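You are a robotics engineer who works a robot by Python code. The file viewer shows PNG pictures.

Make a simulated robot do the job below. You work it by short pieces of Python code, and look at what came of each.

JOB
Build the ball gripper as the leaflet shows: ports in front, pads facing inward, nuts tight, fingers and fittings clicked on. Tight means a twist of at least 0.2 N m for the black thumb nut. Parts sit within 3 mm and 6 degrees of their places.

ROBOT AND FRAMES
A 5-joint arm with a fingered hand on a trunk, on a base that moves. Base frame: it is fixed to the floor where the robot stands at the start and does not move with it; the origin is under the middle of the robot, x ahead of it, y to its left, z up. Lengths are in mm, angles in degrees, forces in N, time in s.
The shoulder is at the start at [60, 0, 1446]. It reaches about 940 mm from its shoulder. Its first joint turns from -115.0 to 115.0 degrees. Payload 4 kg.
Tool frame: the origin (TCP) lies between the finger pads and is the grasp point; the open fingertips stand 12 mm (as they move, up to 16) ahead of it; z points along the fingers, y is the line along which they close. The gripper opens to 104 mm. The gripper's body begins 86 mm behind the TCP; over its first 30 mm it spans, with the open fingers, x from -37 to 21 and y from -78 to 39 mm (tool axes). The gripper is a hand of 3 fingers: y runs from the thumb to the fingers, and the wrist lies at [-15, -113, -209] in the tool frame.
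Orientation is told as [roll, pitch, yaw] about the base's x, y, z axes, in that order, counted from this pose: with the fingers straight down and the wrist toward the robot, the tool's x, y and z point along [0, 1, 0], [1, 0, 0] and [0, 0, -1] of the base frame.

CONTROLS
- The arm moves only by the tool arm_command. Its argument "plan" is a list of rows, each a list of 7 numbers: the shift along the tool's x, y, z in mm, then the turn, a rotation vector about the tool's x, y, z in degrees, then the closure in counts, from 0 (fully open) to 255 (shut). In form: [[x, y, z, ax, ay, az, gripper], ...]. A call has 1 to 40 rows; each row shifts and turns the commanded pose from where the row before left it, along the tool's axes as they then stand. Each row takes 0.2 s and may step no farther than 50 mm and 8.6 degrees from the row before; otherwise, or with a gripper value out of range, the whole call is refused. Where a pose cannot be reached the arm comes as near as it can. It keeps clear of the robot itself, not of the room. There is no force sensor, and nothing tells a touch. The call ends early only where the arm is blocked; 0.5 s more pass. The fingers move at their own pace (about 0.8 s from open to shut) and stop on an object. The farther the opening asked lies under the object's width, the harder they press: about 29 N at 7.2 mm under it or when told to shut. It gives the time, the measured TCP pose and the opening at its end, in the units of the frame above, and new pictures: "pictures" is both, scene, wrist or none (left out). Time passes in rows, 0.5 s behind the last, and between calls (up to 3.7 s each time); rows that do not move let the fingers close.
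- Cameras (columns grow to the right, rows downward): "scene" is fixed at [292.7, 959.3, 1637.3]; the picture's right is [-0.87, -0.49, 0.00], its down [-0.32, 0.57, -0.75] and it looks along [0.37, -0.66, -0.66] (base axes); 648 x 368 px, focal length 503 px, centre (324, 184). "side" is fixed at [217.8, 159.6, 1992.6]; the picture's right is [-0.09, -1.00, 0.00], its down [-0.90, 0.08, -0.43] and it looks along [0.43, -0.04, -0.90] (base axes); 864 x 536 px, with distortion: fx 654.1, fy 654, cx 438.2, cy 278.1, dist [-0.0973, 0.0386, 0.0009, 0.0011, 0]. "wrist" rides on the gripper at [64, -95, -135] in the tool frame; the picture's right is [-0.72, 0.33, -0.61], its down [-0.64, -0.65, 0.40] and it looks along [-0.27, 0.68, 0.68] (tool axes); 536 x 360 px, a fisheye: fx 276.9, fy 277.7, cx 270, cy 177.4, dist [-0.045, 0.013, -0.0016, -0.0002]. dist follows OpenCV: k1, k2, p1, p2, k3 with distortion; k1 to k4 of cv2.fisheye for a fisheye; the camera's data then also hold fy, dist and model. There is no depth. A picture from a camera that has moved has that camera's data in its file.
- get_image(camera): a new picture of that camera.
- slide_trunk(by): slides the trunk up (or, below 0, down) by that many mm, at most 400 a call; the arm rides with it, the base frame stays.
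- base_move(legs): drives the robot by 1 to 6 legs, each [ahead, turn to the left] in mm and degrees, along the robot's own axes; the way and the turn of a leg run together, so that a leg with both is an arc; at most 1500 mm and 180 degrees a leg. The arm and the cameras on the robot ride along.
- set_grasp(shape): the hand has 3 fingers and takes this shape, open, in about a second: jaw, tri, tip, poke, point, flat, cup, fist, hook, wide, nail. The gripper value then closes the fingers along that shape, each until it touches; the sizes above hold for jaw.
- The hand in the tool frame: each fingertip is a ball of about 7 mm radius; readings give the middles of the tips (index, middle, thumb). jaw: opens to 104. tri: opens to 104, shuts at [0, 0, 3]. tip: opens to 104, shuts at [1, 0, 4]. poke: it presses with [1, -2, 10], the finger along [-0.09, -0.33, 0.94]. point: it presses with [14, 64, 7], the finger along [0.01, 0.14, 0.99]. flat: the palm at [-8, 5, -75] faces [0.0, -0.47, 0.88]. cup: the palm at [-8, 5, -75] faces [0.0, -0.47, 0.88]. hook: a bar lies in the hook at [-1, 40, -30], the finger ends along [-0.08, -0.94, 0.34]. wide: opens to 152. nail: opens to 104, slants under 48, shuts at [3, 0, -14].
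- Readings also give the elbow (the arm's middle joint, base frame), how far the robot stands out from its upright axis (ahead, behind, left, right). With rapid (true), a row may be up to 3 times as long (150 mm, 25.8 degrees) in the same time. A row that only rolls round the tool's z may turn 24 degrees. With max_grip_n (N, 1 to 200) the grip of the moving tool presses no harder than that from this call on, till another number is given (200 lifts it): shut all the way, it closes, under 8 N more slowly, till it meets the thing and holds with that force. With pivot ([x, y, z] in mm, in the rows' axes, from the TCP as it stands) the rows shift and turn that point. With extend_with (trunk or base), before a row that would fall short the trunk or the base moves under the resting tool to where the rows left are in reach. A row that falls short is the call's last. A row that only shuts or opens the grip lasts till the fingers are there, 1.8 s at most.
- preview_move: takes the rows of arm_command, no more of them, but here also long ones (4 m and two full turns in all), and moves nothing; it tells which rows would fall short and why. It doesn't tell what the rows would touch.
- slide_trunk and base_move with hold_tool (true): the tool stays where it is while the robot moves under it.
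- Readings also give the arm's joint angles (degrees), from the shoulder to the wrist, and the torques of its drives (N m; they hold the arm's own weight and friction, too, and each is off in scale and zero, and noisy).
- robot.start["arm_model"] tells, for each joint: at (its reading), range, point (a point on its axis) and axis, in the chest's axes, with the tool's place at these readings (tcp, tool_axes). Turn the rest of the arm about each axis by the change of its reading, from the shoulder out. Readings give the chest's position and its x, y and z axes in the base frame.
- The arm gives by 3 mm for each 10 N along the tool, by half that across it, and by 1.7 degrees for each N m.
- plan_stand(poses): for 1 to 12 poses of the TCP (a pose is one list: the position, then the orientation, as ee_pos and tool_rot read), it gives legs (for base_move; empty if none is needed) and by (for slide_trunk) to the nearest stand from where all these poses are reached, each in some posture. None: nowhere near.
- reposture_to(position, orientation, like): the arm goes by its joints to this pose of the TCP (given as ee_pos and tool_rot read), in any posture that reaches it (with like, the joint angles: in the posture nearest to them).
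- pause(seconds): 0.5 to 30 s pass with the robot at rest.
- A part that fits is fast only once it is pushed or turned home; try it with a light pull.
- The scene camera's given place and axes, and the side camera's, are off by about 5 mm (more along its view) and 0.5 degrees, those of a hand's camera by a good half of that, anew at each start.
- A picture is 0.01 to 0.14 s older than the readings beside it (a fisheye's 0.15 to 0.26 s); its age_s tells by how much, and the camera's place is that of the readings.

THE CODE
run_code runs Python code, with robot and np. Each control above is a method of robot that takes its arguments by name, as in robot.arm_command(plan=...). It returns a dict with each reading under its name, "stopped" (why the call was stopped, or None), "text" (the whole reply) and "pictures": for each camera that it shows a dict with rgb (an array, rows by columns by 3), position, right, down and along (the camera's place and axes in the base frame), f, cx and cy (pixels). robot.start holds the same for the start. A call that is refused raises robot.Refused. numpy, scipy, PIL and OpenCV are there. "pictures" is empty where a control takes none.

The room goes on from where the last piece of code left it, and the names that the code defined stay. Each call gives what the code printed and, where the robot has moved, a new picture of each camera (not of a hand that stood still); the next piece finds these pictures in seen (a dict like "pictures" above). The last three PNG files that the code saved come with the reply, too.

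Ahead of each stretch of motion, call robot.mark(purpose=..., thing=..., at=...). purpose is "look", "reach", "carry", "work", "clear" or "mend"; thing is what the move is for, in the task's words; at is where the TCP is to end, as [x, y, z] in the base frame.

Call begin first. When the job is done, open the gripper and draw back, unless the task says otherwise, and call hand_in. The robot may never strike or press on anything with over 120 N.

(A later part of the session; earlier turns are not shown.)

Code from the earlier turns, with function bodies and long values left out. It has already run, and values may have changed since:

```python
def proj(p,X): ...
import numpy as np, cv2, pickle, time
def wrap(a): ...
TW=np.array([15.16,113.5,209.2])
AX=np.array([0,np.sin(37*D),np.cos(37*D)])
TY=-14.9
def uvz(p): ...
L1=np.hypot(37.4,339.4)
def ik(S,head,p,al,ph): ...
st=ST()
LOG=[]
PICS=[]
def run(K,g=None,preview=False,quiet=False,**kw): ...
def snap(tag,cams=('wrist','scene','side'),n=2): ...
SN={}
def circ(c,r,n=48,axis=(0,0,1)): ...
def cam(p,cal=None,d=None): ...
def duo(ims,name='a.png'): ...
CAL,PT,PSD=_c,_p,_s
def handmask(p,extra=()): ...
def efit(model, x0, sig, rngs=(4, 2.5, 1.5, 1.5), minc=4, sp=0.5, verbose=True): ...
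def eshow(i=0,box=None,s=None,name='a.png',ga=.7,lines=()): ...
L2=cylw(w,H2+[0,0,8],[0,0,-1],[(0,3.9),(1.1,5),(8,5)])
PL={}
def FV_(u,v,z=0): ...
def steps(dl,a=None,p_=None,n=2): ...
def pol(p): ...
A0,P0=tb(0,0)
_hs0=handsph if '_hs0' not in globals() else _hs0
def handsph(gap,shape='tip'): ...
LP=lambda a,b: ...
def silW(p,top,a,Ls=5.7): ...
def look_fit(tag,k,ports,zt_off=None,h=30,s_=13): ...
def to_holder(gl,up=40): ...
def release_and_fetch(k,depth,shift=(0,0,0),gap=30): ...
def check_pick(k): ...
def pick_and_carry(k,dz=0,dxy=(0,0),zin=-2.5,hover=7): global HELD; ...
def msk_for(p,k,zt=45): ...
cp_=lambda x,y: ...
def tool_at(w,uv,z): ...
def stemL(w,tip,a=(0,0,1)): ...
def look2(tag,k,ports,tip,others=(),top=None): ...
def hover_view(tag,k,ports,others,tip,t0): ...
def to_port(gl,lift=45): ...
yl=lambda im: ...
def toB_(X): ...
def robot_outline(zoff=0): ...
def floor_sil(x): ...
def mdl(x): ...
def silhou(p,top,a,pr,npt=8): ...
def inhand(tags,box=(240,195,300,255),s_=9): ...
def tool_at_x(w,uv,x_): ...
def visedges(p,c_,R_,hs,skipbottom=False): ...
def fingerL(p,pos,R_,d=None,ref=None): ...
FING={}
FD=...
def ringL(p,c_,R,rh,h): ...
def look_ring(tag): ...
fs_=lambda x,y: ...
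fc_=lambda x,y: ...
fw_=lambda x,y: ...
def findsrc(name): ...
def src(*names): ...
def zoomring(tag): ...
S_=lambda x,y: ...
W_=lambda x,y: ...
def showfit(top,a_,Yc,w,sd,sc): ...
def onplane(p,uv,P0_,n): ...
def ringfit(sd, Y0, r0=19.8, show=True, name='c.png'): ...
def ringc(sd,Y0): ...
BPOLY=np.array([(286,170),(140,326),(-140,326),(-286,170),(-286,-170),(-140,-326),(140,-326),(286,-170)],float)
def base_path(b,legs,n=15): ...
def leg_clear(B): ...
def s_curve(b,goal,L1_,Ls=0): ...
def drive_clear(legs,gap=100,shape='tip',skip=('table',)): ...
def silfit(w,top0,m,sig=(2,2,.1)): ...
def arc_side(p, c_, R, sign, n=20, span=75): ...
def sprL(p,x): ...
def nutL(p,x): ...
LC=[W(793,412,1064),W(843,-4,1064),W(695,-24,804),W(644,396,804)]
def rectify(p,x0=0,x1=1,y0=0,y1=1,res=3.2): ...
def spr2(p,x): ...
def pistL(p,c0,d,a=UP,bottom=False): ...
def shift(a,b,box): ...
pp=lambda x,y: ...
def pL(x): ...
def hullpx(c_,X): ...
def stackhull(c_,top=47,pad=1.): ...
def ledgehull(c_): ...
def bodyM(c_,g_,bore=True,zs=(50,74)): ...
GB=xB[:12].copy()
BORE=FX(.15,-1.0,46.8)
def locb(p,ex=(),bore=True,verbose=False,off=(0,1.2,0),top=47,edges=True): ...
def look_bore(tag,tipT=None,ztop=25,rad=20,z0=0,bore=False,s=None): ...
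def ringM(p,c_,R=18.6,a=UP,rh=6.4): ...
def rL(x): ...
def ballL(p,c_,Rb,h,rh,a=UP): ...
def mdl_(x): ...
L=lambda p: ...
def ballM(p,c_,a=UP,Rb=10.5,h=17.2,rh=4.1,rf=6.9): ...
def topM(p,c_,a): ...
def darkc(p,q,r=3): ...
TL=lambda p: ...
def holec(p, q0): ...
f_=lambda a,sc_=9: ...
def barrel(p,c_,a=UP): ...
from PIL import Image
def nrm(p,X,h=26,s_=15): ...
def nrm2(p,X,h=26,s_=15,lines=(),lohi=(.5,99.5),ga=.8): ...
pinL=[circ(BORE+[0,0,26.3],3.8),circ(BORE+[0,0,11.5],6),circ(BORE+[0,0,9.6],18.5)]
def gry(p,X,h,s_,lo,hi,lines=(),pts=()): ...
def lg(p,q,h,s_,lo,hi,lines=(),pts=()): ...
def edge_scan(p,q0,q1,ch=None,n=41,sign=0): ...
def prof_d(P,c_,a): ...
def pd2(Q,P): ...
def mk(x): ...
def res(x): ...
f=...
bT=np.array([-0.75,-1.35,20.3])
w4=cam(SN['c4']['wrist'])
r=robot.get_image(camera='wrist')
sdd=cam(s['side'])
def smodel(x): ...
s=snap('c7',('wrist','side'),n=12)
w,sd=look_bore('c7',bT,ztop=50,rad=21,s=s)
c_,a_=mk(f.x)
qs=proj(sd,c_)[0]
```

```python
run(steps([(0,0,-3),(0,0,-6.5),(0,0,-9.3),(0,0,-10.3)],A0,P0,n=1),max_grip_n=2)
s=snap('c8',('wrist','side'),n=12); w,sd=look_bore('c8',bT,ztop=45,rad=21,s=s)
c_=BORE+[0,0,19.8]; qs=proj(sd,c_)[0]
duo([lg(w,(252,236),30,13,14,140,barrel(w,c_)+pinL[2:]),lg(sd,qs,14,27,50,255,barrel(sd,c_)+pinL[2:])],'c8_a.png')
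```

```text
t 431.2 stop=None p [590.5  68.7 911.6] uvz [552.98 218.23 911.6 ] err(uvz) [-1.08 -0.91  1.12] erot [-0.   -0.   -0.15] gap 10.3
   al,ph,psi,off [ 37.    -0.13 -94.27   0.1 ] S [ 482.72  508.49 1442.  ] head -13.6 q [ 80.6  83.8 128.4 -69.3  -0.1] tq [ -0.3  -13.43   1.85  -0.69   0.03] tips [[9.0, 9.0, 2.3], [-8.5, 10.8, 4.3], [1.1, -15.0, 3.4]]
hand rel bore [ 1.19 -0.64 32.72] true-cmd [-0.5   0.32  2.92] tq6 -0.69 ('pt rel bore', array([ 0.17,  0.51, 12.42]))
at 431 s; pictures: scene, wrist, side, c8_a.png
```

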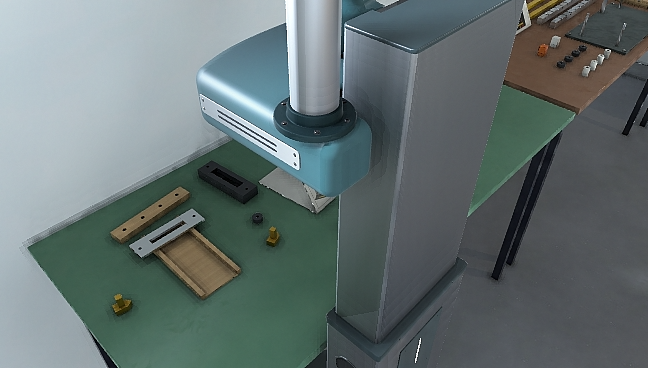

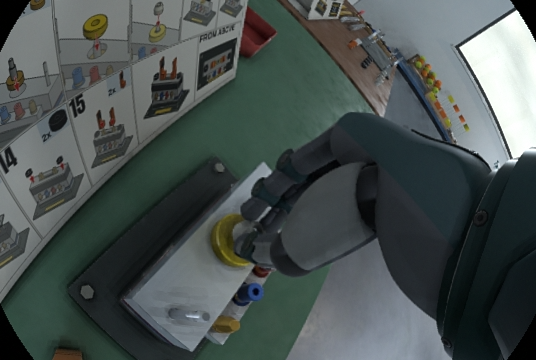

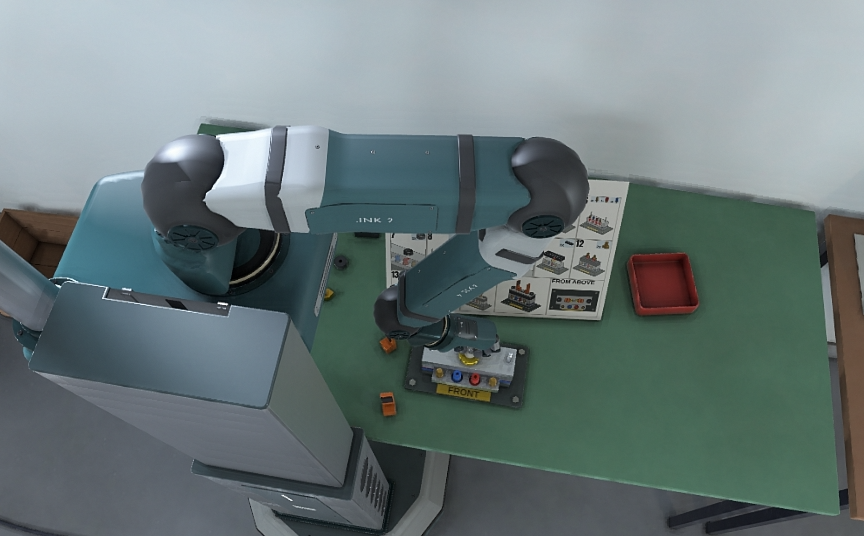

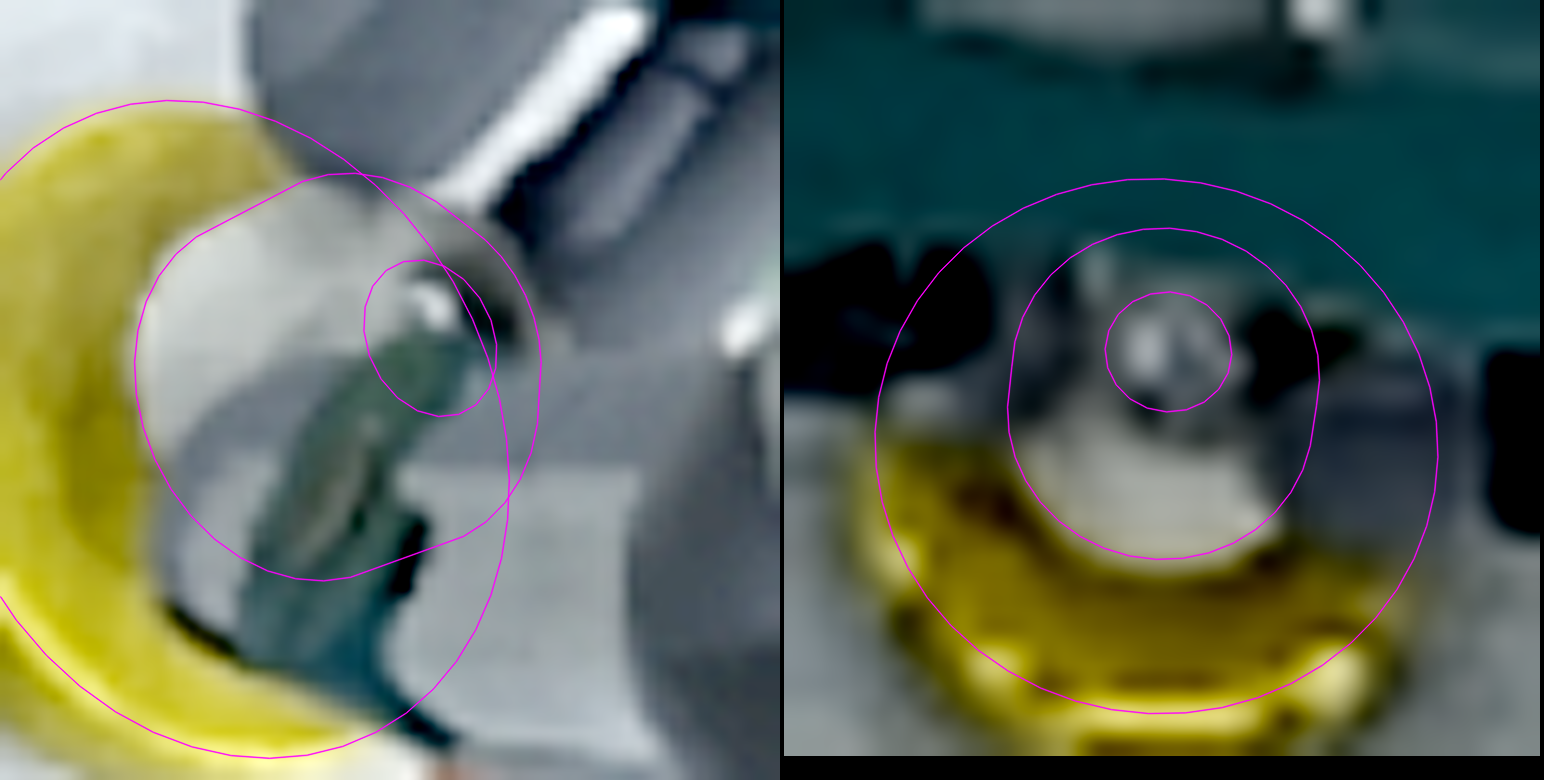

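```python
def leafscore(p):
    try:
        c_=cam(p); pts=np.array([LC[0]*(1-x)*(1-y)+LC[1]*x*(1-y)+LC[2]*x*y+LC[3]*(1-x)*y for x,y in ((.67,.4),(1,.4),(.67,.67),(1,.67))])
        q=proj(c_,pts); H_,W_=p['rgb'].shape[:2]
        if (q<0).any() or (q[:,0]>W_).any() or (q[:,1]>H_).any() or ((pts-c_['position'])@c_['along']<0).any(): return 0
        return cv2.contourArea(q[[0,1,3,2]].astype(np.float32))
    except Exception as e: return 0
L_=sorted([(leafscore(p),i) for i,p in enumerate(PICS) if 'cam' in p],reverse=True)[:12]
print([(round(a),i,PICS[i]['tag'],PICS[i]['cam']) for a,i in L_])
Image.fromarray(rectify(cam(PICS[L_[0][1]]),0,1,.3,1,3.6)).save('lf_a.png')
Image.fromarray(rectify(cam(SN['c3x']['wrist']),0,1,.3,1,3.6)).save('lf_b.png')
import glob; print(sorted(glob.glob('*.png'))[:200])
```

```text
[(5482, 0, 'a1', 'wrist'), (4835, 46, 'b5', 'wrist'), (4809, 40, 'b3', 'wrist'), (4807, 43, 'b4', 'wrist'), (4259, 22, 'a8', 'wrist'), (4226, 19, 'a7', 'wrist'), (4226, 16, 'a6', 'wrist'), (4224, 25, 'a9', 'wrist'), (4221, 28, 'a10', 'wrist'), (4196, 31, 'a11', 'wrist'), (4173, 61, 'c10', 'wrist'), (4166, 62, 'c11', 'wrist')]
['a.png', 'b.png', 'c.png', 'c1_c.png', 'c1_d.png', 'c1_e.png', 'c1_s.png', 'c1_w.png', 'c2_b.png', 'c2_c.png', 'c3_a.png', 'c3_b.png', 'c3_c.png', 'c3_d.png', 'c3_e.png', 'c3_f.png', 'c3_g.png', 'c3_h.png', 'c4_a.png', 'c4_b.png', 'c4_c.png', 'c5_a.png', 'c5_b.png', 'c5_c.png', 'c6_a.png', 'c7_a.png', 'c8_a.png', 'j1.png', 'j2.png', 'lf_a.png', 'lf_b.png', 'n1.png', 'p1.png', 'p2.png', 'p3.png', 'p4.png', 'p5.png', 'p6.png', 'scene.png', 'side.png', 'v1.png', 'v10.png', 'v11.png', 'v2.png', 'v3.png', 'v4.png', 'v5.png', 'v6.png', 'v7.png', 'v9.png', 'wrist.png']
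at 431 s; pictures: lf_a.png, lf_b.png
```

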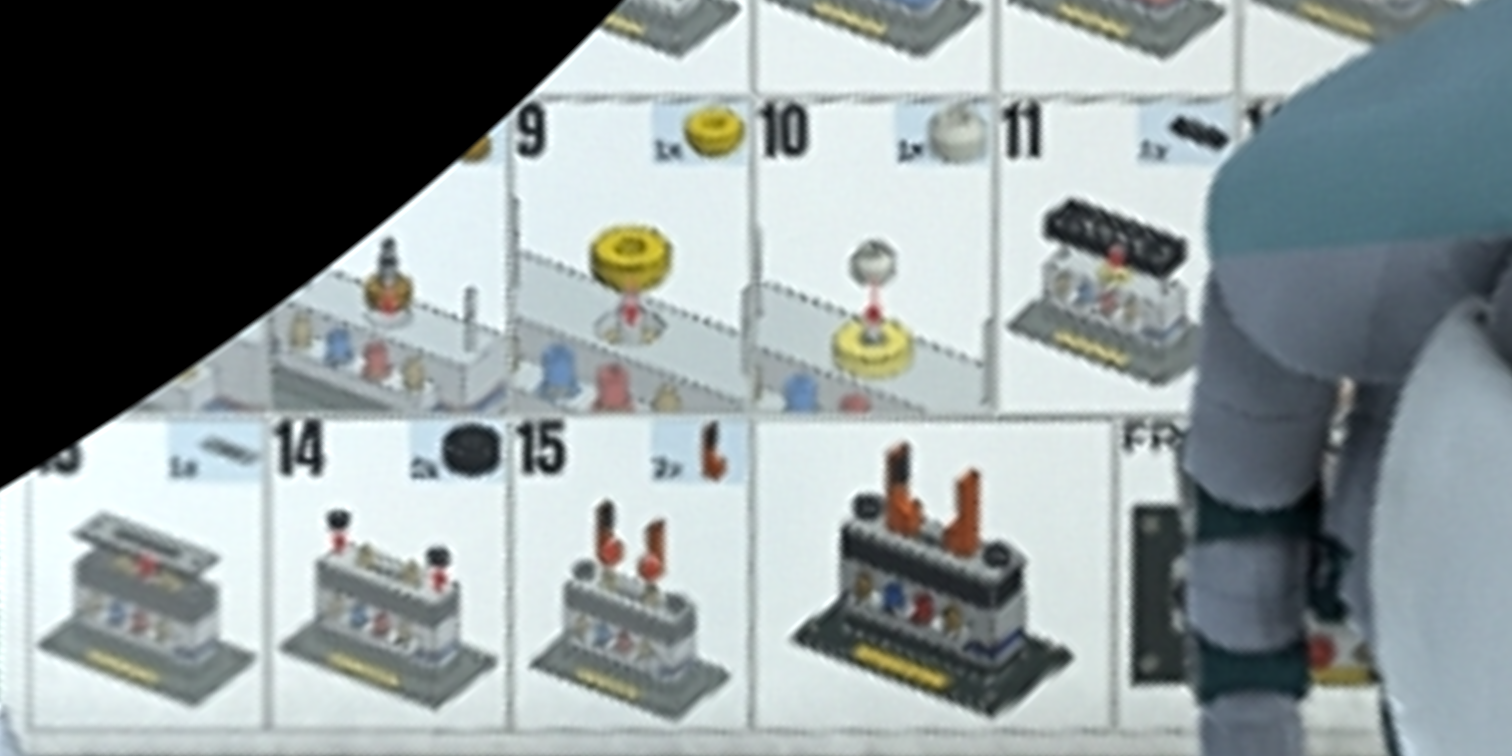

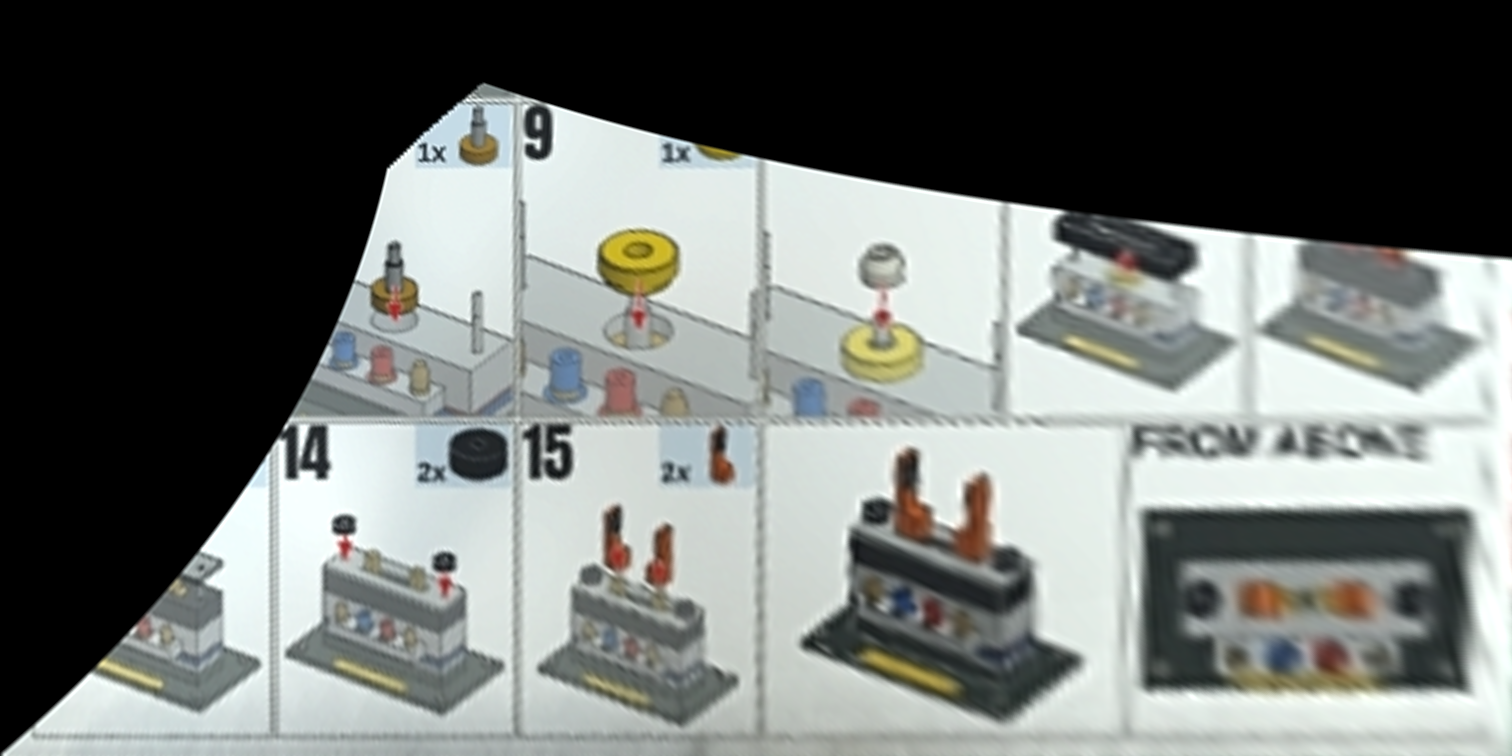

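```python
src('orient','ik','tb','decomp','solve_tau','travel_yaw','travel_for','solve_place','aim','carry_to_fixture','drive','trunk','basepose','arc_end','base_path','s_curve','leg_clear','drive_clear','cur','poses_of')
```

```text
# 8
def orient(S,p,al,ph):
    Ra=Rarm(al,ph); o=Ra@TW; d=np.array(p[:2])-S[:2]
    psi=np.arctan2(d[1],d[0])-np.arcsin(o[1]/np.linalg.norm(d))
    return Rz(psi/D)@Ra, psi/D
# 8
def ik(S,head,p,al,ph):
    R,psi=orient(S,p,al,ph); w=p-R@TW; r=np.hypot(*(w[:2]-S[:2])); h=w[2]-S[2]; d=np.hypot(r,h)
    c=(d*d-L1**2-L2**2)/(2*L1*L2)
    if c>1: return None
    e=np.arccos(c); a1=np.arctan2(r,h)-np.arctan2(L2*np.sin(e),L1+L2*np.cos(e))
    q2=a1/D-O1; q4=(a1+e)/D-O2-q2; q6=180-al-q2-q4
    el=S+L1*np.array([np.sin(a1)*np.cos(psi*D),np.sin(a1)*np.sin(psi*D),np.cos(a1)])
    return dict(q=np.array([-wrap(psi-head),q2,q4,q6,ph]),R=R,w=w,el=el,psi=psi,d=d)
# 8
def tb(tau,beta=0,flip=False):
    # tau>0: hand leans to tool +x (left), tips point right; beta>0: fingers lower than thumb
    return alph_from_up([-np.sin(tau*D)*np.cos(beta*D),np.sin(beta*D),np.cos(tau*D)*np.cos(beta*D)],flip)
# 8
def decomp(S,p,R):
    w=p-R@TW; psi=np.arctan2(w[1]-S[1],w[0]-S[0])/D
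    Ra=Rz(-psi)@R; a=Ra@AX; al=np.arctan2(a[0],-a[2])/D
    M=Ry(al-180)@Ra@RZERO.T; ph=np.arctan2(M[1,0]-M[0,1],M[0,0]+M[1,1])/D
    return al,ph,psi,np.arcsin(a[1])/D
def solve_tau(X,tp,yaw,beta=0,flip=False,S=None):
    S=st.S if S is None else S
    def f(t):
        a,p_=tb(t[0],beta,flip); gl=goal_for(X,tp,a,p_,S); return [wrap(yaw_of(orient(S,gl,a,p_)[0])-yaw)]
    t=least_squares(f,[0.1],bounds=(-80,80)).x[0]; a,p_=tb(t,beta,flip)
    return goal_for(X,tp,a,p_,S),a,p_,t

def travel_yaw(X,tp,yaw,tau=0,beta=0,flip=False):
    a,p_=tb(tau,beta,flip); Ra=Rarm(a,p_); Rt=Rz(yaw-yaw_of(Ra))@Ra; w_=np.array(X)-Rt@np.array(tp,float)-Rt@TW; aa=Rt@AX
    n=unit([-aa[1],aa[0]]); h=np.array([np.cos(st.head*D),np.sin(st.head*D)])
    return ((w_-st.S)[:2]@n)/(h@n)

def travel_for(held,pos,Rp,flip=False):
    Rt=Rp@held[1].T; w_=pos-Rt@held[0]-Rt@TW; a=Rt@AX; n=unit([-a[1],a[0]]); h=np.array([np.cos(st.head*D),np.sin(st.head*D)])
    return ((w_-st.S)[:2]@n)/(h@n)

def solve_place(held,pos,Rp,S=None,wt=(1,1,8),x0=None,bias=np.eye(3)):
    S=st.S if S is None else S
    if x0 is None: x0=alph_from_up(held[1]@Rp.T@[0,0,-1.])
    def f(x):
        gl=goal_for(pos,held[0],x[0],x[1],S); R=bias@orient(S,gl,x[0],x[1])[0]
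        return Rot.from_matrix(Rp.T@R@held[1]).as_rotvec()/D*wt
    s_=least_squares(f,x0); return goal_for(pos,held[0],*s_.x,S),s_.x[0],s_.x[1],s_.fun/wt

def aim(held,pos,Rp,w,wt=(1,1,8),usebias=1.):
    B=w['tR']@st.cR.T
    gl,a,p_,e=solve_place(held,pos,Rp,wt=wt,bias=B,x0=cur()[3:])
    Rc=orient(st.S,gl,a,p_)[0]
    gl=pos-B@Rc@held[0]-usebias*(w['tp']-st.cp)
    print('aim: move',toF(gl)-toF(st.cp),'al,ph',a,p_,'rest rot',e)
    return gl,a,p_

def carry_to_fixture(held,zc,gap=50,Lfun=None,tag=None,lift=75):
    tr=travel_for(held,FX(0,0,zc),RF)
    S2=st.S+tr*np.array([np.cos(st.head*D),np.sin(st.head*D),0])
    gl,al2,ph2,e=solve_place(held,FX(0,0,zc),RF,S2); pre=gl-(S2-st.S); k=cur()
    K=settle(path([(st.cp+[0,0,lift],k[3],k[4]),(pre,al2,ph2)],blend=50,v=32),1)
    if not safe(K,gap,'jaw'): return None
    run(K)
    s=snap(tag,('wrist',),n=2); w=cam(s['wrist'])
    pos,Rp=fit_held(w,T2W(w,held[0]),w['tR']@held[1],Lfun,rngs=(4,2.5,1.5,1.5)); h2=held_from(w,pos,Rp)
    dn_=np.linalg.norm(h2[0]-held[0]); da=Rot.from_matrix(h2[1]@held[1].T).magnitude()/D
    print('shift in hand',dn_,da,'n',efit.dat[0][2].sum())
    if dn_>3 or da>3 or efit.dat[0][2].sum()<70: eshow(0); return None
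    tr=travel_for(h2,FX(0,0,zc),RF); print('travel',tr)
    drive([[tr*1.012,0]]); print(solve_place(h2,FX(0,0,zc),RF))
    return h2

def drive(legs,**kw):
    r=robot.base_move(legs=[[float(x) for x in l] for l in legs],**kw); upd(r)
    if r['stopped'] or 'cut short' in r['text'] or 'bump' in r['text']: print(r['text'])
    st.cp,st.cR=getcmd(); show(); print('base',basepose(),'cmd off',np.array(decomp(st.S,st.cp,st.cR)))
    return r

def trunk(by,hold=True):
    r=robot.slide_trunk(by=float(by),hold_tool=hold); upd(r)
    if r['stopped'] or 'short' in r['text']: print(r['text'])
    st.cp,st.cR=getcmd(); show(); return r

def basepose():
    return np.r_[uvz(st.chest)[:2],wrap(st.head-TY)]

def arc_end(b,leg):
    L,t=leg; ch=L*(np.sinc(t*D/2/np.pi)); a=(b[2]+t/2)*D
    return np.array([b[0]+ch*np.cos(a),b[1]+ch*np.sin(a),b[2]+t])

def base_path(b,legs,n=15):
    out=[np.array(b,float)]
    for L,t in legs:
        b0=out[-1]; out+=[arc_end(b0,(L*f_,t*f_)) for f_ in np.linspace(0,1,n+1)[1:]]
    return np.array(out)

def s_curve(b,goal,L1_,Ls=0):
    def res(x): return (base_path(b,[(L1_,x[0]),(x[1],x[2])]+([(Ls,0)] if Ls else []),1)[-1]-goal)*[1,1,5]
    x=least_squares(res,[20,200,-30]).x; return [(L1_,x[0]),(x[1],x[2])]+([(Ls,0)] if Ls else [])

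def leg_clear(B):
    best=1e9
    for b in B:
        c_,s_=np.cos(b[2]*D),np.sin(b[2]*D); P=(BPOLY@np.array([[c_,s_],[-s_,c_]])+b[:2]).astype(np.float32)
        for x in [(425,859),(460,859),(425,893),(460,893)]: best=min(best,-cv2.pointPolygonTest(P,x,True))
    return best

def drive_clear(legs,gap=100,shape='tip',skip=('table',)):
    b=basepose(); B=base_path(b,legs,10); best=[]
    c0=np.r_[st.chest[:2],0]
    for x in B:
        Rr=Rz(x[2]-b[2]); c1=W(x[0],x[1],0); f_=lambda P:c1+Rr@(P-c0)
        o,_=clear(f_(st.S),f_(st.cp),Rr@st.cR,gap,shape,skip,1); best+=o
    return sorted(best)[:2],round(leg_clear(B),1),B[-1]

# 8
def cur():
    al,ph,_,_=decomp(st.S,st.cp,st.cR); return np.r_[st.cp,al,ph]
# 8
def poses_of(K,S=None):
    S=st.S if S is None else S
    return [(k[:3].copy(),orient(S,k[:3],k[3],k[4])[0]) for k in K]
at 431 s; pictures: none, as the robot has not moved
```

```python
src('plateL','covL','nutL','fit_held','held_from','measure','locfix','place','fingerL','ubox','cylbox','chain','_hs0','handmask','G','upd')
print({k:uvz(v).round(1) for k,v in PT.items() if np.shape(v)==(3,)}); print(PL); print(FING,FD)
```

```text
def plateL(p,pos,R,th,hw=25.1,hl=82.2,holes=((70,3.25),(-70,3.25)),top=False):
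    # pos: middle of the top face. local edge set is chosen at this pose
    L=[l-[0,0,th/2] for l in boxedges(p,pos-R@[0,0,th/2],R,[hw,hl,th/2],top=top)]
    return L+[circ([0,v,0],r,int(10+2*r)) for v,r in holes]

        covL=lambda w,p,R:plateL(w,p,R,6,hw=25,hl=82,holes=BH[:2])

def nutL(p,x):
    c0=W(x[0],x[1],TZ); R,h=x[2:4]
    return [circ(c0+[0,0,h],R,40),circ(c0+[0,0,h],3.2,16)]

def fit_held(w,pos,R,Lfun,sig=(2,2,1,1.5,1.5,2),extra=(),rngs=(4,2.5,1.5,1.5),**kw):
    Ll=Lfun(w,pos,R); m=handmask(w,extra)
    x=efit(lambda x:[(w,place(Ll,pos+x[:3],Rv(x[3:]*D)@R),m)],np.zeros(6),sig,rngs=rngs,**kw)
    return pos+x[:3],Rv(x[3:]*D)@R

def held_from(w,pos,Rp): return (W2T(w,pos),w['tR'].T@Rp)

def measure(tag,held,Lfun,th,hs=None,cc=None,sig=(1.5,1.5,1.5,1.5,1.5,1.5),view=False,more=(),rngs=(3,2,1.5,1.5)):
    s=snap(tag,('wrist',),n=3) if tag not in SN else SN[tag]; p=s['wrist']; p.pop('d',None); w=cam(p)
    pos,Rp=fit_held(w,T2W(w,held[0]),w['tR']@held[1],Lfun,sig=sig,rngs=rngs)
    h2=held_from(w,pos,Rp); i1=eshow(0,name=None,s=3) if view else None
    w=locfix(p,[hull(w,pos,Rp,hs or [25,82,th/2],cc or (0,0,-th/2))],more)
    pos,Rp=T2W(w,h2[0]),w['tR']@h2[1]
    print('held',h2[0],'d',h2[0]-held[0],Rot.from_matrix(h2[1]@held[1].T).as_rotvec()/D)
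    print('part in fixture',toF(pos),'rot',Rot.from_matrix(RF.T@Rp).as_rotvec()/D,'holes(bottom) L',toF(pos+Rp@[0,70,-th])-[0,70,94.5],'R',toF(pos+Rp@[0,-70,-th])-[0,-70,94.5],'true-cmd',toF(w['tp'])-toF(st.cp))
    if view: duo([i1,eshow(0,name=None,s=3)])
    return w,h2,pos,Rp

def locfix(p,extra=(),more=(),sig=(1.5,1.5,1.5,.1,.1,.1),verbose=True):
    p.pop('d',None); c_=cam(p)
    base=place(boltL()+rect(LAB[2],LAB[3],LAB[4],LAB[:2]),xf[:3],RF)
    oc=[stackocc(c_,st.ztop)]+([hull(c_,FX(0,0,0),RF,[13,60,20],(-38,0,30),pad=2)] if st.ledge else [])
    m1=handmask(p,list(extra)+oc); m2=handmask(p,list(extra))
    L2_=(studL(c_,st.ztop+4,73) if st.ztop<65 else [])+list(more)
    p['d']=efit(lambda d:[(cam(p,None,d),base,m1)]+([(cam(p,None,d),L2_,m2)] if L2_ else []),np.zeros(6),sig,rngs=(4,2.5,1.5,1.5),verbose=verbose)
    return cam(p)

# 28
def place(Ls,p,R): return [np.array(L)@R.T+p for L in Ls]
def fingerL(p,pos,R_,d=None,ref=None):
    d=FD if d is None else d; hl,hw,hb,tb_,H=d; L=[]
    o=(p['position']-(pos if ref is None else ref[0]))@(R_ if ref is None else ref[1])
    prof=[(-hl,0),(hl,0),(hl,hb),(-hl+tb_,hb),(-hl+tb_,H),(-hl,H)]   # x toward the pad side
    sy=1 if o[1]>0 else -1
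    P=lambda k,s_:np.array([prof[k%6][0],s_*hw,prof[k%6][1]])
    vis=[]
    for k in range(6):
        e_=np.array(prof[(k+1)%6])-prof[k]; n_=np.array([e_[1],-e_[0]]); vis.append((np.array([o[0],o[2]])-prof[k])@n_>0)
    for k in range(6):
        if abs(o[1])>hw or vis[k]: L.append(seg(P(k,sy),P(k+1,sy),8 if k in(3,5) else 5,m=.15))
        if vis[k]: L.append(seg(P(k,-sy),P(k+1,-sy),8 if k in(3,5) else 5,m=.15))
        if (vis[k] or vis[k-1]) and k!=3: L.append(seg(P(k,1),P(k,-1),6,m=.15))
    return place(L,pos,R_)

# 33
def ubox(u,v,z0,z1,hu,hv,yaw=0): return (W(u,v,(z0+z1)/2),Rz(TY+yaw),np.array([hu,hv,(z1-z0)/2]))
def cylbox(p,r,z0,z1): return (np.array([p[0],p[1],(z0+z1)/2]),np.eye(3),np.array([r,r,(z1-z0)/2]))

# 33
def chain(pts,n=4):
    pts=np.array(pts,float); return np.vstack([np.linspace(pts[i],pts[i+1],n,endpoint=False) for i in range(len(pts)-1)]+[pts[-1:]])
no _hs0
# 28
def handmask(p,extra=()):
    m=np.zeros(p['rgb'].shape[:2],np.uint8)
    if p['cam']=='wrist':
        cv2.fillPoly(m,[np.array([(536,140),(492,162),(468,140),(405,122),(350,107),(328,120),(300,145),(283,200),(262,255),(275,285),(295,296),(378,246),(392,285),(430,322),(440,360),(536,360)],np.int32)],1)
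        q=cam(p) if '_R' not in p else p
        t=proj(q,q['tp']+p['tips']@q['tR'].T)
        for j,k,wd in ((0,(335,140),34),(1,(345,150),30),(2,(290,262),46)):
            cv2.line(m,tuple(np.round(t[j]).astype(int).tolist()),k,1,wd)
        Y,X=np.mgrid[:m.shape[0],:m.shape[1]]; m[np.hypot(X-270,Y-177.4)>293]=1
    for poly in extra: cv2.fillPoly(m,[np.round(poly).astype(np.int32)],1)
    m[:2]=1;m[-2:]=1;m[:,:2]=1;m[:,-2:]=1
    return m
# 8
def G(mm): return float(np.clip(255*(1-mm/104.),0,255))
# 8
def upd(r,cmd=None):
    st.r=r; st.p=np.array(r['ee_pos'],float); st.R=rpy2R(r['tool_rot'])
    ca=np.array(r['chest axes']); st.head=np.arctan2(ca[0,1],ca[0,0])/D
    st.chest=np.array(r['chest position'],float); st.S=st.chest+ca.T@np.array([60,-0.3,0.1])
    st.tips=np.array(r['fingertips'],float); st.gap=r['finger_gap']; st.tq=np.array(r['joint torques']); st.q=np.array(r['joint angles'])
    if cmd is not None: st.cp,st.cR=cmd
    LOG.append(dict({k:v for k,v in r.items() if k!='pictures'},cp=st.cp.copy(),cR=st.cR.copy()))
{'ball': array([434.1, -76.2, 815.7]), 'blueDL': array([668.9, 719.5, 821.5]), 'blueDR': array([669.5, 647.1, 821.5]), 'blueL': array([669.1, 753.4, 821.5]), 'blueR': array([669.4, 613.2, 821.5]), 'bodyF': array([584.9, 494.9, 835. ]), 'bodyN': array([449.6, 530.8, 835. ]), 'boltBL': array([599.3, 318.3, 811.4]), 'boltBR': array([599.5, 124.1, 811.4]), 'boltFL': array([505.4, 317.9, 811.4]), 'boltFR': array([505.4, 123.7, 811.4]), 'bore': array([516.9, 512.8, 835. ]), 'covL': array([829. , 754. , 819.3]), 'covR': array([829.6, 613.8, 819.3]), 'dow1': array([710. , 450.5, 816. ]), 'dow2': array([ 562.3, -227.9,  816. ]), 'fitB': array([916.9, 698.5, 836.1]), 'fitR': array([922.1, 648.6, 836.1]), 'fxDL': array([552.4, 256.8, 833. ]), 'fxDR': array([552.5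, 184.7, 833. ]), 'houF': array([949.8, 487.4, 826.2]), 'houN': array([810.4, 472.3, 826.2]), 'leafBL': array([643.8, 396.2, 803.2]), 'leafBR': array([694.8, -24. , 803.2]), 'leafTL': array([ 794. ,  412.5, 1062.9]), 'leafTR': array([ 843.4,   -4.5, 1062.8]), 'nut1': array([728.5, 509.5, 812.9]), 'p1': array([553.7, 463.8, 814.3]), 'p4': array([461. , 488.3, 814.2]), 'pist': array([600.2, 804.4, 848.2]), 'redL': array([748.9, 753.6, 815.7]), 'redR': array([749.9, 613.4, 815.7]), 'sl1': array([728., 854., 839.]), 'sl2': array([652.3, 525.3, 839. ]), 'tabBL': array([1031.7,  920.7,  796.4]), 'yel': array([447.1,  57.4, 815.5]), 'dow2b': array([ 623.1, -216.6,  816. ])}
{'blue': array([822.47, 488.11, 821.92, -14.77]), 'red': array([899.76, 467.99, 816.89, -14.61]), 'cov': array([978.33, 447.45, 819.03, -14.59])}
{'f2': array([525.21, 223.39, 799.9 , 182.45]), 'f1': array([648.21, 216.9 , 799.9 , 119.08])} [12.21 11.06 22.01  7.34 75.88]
at 431 s; pictures: none, as the robot has not moved
```

```python
print(BPOLY, L1,L2,TW,AX)
last=None
for r in LOG:
    ca=np.array(r['chest axes']); b=np.r_[uvz(np.array(r['chest position'])),wrap(np.degrees(np.arctan2(ca[0,1],ca[0,0]))-TY)]
    if last is None or np.abs(b-last).max()>8: print(round(r['clock']),b.round(),r['stands out'],r['trunk travel left (down, up)']); last=b
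print(uvz(np.array(robot.start['pictures']['scene']['position'])),uvz(np.array(robot.start['pictures']['side']['position'])))
print(robot.start['arm_model'])
import inspect
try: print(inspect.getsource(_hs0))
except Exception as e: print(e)
print({k:v.round(0).tolist() for k,v in handsph(50,'jaw').items()})
```

```text
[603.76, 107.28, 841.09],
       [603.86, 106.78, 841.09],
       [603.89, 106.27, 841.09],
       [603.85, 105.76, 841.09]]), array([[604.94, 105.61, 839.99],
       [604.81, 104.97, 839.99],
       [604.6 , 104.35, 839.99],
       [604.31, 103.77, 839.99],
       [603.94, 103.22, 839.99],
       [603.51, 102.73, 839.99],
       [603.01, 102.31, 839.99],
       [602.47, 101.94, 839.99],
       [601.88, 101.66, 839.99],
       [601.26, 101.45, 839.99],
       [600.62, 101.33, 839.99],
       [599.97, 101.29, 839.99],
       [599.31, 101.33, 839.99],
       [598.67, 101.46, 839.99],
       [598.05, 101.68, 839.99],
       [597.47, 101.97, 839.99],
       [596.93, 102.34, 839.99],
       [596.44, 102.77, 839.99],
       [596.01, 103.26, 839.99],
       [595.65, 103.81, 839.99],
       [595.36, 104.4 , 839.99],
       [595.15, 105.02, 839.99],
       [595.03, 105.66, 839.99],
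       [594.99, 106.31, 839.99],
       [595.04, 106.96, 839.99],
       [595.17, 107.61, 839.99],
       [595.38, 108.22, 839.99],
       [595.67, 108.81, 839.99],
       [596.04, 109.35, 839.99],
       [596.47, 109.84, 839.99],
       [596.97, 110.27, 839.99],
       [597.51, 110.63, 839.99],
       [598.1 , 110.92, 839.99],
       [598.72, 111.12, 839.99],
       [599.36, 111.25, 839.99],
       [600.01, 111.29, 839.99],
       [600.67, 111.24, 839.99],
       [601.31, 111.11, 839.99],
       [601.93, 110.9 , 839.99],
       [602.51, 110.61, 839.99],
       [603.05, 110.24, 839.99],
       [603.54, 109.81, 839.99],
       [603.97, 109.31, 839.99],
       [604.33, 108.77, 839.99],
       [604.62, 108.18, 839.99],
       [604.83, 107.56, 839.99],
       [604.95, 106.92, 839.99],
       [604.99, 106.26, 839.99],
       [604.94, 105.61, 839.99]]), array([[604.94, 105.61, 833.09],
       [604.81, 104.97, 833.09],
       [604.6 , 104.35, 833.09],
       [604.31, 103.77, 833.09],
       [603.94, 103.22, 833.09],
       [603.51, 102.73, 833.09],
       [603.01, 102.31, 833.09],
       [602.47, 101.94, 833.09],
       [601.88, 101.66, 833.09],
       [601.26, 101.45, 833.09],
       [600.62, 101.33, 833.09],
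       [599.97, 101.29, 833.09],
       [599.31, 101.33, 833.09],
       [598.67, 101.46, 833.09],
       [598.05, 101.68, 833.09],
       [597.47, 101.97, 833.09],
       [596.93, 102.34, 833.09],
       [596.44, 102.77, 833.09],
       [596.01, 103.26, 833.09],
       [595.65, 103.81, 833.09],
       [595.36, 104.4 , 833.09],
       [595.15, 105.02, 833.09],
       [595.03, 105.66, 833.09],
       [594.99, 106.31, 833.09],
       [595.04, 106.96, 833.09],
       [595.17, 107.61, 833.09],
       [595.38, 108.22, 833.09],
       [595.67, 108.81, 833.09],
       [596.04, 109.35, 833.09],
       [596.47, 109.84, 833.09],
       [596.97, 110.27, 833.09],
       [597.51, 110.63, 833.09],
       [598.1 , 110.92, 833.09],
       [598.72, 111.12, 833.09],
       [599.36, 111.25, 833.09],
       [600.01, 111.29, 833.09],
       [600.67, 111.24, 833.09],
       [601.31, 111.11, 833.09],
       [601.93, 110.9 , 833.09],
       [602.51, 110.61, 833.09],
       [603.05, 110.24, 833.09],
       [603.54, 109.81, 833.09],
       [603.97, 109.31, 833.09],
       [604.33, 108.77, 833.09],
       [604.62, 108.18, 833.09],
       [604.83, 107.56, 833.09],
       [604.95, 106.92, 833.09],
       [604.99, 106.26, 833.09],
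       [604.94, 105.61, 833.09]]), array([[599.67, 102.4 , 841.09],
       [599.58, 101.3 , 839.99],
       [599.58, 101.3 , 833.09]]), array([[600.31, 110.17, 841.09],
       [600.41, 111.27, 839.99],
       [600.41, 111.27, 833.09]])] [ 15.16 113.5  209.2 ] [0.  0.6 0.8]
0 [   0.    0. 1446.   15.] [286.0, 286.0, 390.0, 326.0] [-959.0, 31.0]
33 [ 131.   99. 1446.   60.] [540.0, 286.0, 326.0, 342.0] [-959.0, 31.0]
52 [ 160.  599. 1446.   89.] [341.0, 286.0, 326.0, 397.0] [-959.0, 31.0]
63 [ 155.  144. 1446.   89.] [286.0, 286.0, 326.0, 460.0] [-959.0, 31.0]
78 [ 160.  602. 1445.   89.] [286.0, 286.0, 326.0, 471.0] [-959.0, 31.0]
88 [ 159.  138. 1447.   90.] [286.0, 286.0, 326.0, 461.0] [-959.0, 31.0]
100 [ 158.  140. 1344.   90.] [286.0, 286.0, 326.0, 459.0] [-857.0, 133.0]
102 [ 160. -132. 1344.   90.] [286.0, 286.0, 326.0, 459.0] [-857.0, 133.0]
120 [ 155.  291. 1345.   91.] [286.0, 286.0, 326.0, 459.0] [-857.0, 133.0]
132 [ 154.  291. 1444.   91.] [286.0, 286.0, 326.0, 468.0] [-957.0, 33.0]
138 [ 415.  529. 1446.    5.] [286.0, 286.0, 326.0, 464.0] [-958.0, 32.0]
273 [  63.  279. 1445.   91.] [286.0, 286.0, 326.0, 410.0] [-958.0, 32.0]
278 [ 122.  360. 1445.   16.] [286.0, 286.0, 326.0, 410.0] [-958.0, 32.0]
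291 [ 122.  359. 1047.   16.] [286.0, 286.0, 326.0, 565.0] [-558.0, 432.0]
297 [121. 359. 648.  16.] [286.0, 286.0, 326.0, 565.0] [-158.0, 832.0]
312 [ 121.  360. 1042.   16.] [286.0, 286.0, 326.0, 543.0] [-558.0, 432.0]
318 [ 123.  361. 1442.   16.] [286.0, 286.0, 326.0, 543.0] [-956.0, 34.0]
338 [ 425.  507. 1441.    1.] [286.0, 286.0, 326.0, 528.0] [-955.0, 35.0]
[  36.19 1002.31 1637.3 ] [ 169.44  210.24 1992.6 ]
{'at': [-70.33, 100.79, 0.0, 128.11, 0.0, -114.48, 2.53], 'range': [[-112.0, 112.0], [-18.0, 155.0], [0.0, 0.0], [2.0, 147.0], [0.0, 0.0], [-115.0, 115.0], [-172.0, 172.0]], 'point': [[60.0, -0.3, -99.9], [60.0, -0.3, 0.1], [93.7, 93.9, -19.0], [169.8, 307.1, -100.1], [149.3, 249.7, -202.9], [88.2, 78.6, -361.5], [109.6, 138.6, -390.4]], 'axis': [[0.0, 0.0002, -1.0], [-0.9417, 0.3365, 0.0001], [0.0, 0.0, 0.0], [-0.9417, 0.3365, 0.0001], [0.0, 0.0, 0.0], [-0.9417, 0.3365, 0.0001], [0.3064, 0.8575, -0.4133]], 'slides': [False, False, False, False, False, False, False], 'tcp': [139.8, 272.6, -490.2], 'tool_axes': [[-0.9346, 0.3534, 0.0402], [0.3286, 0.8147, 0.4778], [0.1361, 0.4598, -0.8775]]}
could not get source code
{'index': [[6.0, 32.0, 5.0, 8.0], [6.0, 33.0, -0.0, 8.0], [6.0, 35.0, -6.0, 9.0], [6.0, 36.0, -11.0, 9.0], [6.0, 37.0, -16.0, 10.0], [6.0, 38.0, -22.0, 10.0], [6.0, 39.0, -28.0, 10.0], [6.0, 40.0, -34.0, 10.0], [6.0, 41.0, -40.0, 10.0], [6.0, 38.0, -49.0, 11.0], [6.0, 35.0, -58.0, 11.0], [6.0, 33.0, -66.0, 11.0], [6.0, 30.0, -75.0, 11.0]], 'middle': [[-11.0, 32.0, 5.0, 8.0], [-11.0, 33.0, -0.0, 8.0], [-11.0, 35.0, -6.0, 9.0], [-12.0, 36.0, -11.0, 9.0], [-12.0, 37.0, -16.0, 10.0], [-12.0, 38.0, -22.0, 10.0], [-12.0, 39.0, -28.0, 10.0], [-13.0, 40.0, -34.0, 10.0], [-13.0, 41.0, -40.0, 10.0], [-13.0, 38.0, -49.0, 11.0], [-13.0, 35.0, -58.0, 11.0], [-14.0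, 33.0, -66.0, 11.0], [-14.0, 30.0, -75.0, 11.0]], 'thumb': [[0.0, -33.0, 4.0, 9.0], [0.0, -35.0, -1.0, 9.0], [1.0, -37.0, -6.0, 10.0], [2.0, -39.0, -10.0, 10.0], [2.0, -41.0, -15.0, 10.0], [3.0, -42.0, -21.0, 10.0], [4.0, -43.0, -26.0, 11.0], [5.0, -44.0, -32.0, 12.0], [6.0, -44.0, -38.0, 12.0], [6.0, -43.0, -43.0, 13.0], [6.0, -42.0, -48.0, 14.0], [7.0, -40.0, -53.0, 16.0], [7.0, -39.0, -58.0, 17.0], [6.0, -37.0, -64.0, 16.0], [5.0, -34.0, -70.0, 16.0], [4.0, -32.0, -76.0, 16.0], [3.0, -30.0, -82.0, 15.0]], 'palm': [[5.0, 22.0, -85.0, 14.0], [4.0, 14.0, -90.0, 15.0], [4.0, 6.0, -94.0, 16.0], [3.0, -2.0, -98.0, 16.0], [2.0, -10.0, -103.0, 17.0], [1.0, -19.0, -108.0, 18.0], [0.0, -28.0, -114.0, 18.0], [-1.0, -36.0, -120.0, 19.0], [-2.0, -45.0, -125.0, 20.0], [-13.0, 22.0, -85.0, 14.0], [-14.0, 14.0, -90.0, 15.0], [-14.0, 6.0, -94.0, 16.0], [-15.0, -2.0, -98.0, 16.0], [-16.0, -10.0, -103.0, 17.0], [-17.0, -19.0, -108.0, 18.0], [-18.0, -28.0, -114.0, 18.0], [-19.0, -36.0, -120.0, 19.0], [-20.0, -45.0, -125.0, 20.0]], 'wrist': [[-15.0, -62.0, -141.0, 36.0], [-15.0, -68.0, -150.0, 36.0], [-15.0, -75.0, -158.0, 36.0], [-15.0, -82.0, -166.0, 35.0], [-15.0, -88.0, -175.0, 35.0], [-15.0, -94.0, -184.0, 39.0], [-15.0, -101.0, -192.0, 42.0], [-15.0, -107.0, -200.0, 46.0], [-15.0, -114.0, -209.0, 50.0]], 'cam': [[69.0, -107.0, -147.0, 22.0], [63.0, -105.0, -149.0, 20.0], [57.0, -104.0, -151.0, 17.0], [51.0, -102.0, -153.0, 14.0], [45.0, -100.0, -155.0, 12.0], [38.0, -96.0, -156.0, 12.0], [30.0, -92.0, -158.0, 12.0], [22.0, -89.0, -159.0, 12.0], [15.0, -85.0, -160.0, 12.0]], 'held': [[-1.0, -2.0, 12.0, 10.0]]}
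at 431 s; pictures: none, as the robot has not moved
```

```python
print(type(BPOLY),type(L1),type(L2)); print(np.round(BPOLY) if isinstance(BPOLY,np.ndarray) else None)
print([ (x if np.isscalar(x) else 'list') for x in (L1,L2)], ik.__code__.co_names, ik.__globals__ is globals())
print(ik(st.S,st.head,st.cp,A0,P0), st.q)
```

```text
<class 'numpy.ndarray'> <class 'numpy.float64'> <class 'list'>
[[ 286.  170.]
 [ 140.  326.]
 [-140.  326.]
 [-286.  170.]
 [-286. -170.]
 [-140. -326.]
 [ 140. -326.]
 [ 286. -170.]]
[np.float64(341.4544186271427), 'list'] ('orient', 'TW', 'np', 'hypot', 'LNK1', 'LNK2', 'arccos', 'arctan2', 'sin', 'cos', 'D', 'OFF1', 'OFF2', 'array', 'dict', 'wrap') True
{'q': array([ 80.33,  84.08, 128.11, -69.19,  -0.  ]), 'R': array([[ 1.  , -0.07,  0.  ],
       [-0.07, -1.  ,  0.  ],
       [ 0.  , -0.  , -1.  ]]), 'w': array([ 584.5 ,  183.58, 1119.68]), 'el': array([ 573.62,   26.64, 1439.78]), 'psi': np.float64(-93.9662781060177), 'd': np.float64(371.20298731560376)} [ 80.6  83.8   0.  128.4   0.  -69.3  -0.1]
at 431 s; pictures: none, as the robot has not moved
```

```python
def views(X,rad=40,n=8,cams=('wrist','side','scene'),skip=()):
    out=[]
    for i,p in enumerate(PICS):
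        if p.get('cam') not in cams: continue
        c_=cam(p); d=X-c_['position']
        if d@c_['along']<30: continue
        q=proj(c_,X)[0]; H_,W_=p['rgb'].shape[:2]
        if not(12<q[0]<W_-12 and 12<q[1]<H_-12): continue
        if p['cam']=='wrist' and handmask(c_)[int(q[1]),int(q[0])]: continue
        out.append((round(float(p['f']/np.linalg.norm(d)),2),i,p['tag'],p['cam']))
    return sorted(out,reverse=True)[:n]
def crop(p,X,mm=100,size=500,lines=(),lo=8,hi=220):
    c_=cam(p) if '_R' not in p else p; q=proj(c_,X)[0]; h=max(8,int(mm*p['f']/np.linalg.norm(X-c_['position'])*1.1)); s_=size/(2*h)
    I=cv2.copyMakeBorder(np.asarray(p['rgb'],np.float32),400,400,400,400,cv2.BORDER_CONSTANT); qi=q.round().astype(int)
    im=cv2.resize(I[qi[1]-h+400:qi[1]+h+400,qi[0]-h+400:qi[0]+h+400],(size,size),interpolation=cv2.INTER_CUBIC)
    im=np.ascontiguousarray((np.clip(np.log(np.maximum(im,1)/lo)/np.log(hi/lo),0,1)*255).astype(np.uint8))
    for L in lines:
        qq=(proj(c_,L)-(qi-h)+.5)*s_-.5
        if np.all(np.abs(qq)<1e4): cv2.polylines(im,[np.round(qq*16).astype(np.int32)],False,(255,0,255),1,cv2.LINE_AA,4)
    return im
def grid(ims,name,nc=3):
    z=np.zeros_like(ims[0]); ims=list(ims)+[z]*((-len(ims))%nc)
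    Image.fromarray(np.vstack([np.hstack(ims[i:i+nc]) for i in range(0,len(ims),nc)])).save(name)
HC=(PT['houN']+PT['houF'])/2
V=views(HC,n=40); print(V)
```

```text
[(0.61, 34, 'b1', 'wrist'), (0.56, 77, 'e2', 'wrist'), (0.55, 78, 'e3', 'wrist'), (0.55, 76, 'e1', 'wrist'), (0.54, 31, 'a11', 'wrist'), (0.54, 28, 'a10', 'wrist'), (0.54, 25, 'a9', 'wrist'), (0.54, 22, 'a8', 'wrist'), (0.53, 19, 'a7', 'wrist'), (0.53, 16, 'a6', 'wrist'), (0.52, 66, 'd4', 'wrist'), (0.51, 52, 'c4', 'wrist'), (0.47, 349, 'c8', 'side'), (0.47, 347, 'c7', 'side'), (0.47, 345, 'c6', 'side'), (0.47, 343, 'c5', 'side'), (0.47, 341, 'c4', 'side'), (0.47, 339, 'c3x', 'side'), (0.47, 337, 'c3', 'side'), (0.47, 334, 'c2b', 'side'), (0.47, 330, 'c1', 'side'), (0.47, 327, 'v11', 'side'), (0.47, 324, 'v10b', 'side'), (0.47, 317, 'v7', 'side'), (0.47, 314, 'v5', 'side'), (0.47, 306, 'v1', 'side'), (0.47, 303, 'u7', 'side'), (0.47, 300, 'u6', 'side'), (0.47, 297, 'u5', 'side'), (0.47, 294, 'u4', 'side'), (0.47, 289, 'u1', 'side'), (0.47, 286, 't11', 'side'), (0.47, 283, 't10', 'side'), (0.47, 280, 't9', 'side'), (0.47, 277, 't8', 'side'), (0.47, 274, 't7', 'side'), (0.47, 271, 't6', 'side'), (0.47, 268, 't5', 'side'), (0.47, 265, 't4', 'side'), (0.47, 262, 't4', 'side')]
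at 431 s; pictures: none, as the robot has not moved
```

```python
side0=[i for i,p in enumerate(PICS) if p.get('cam')=='side'][:30]; print([(i,PICS[i]['tag']) for i in side0])
sc_=snap('c8s',('scene',),n=10)['scene']
grid([crop(PICS[i],HC,110) for i in (34,77,31,66,side0[0])]+[crop(sc_,HC,110)],'h_a.png')
```

```text
[(2, 'a1'), (5, 'a2'), (8, 'a3'), (11, 'a4'), (15, 'a5'), (18, 'a6'), (21, 'a7'), (24, 'a8'), (27, 'a9'), (30, 'a10'), (33, 'a11'), (36, 'b1'), (39, 'b2'), (42, 'b3'), (45, 'b4'), (48, 'b5'), (54, 'c4'), (72, 'd9'), (75, 'd10'), (88, 'e11'), (91, 't0'), (94, 'f0'), (97, 'f1'), (100, 'f2'), (103, 'f2'), (106, 'f3'), (110, 'f5'), (117, 'f9'), (130, 'pred'), (142, 'pblue')]
at 431 s; pictures: h_a.png
```

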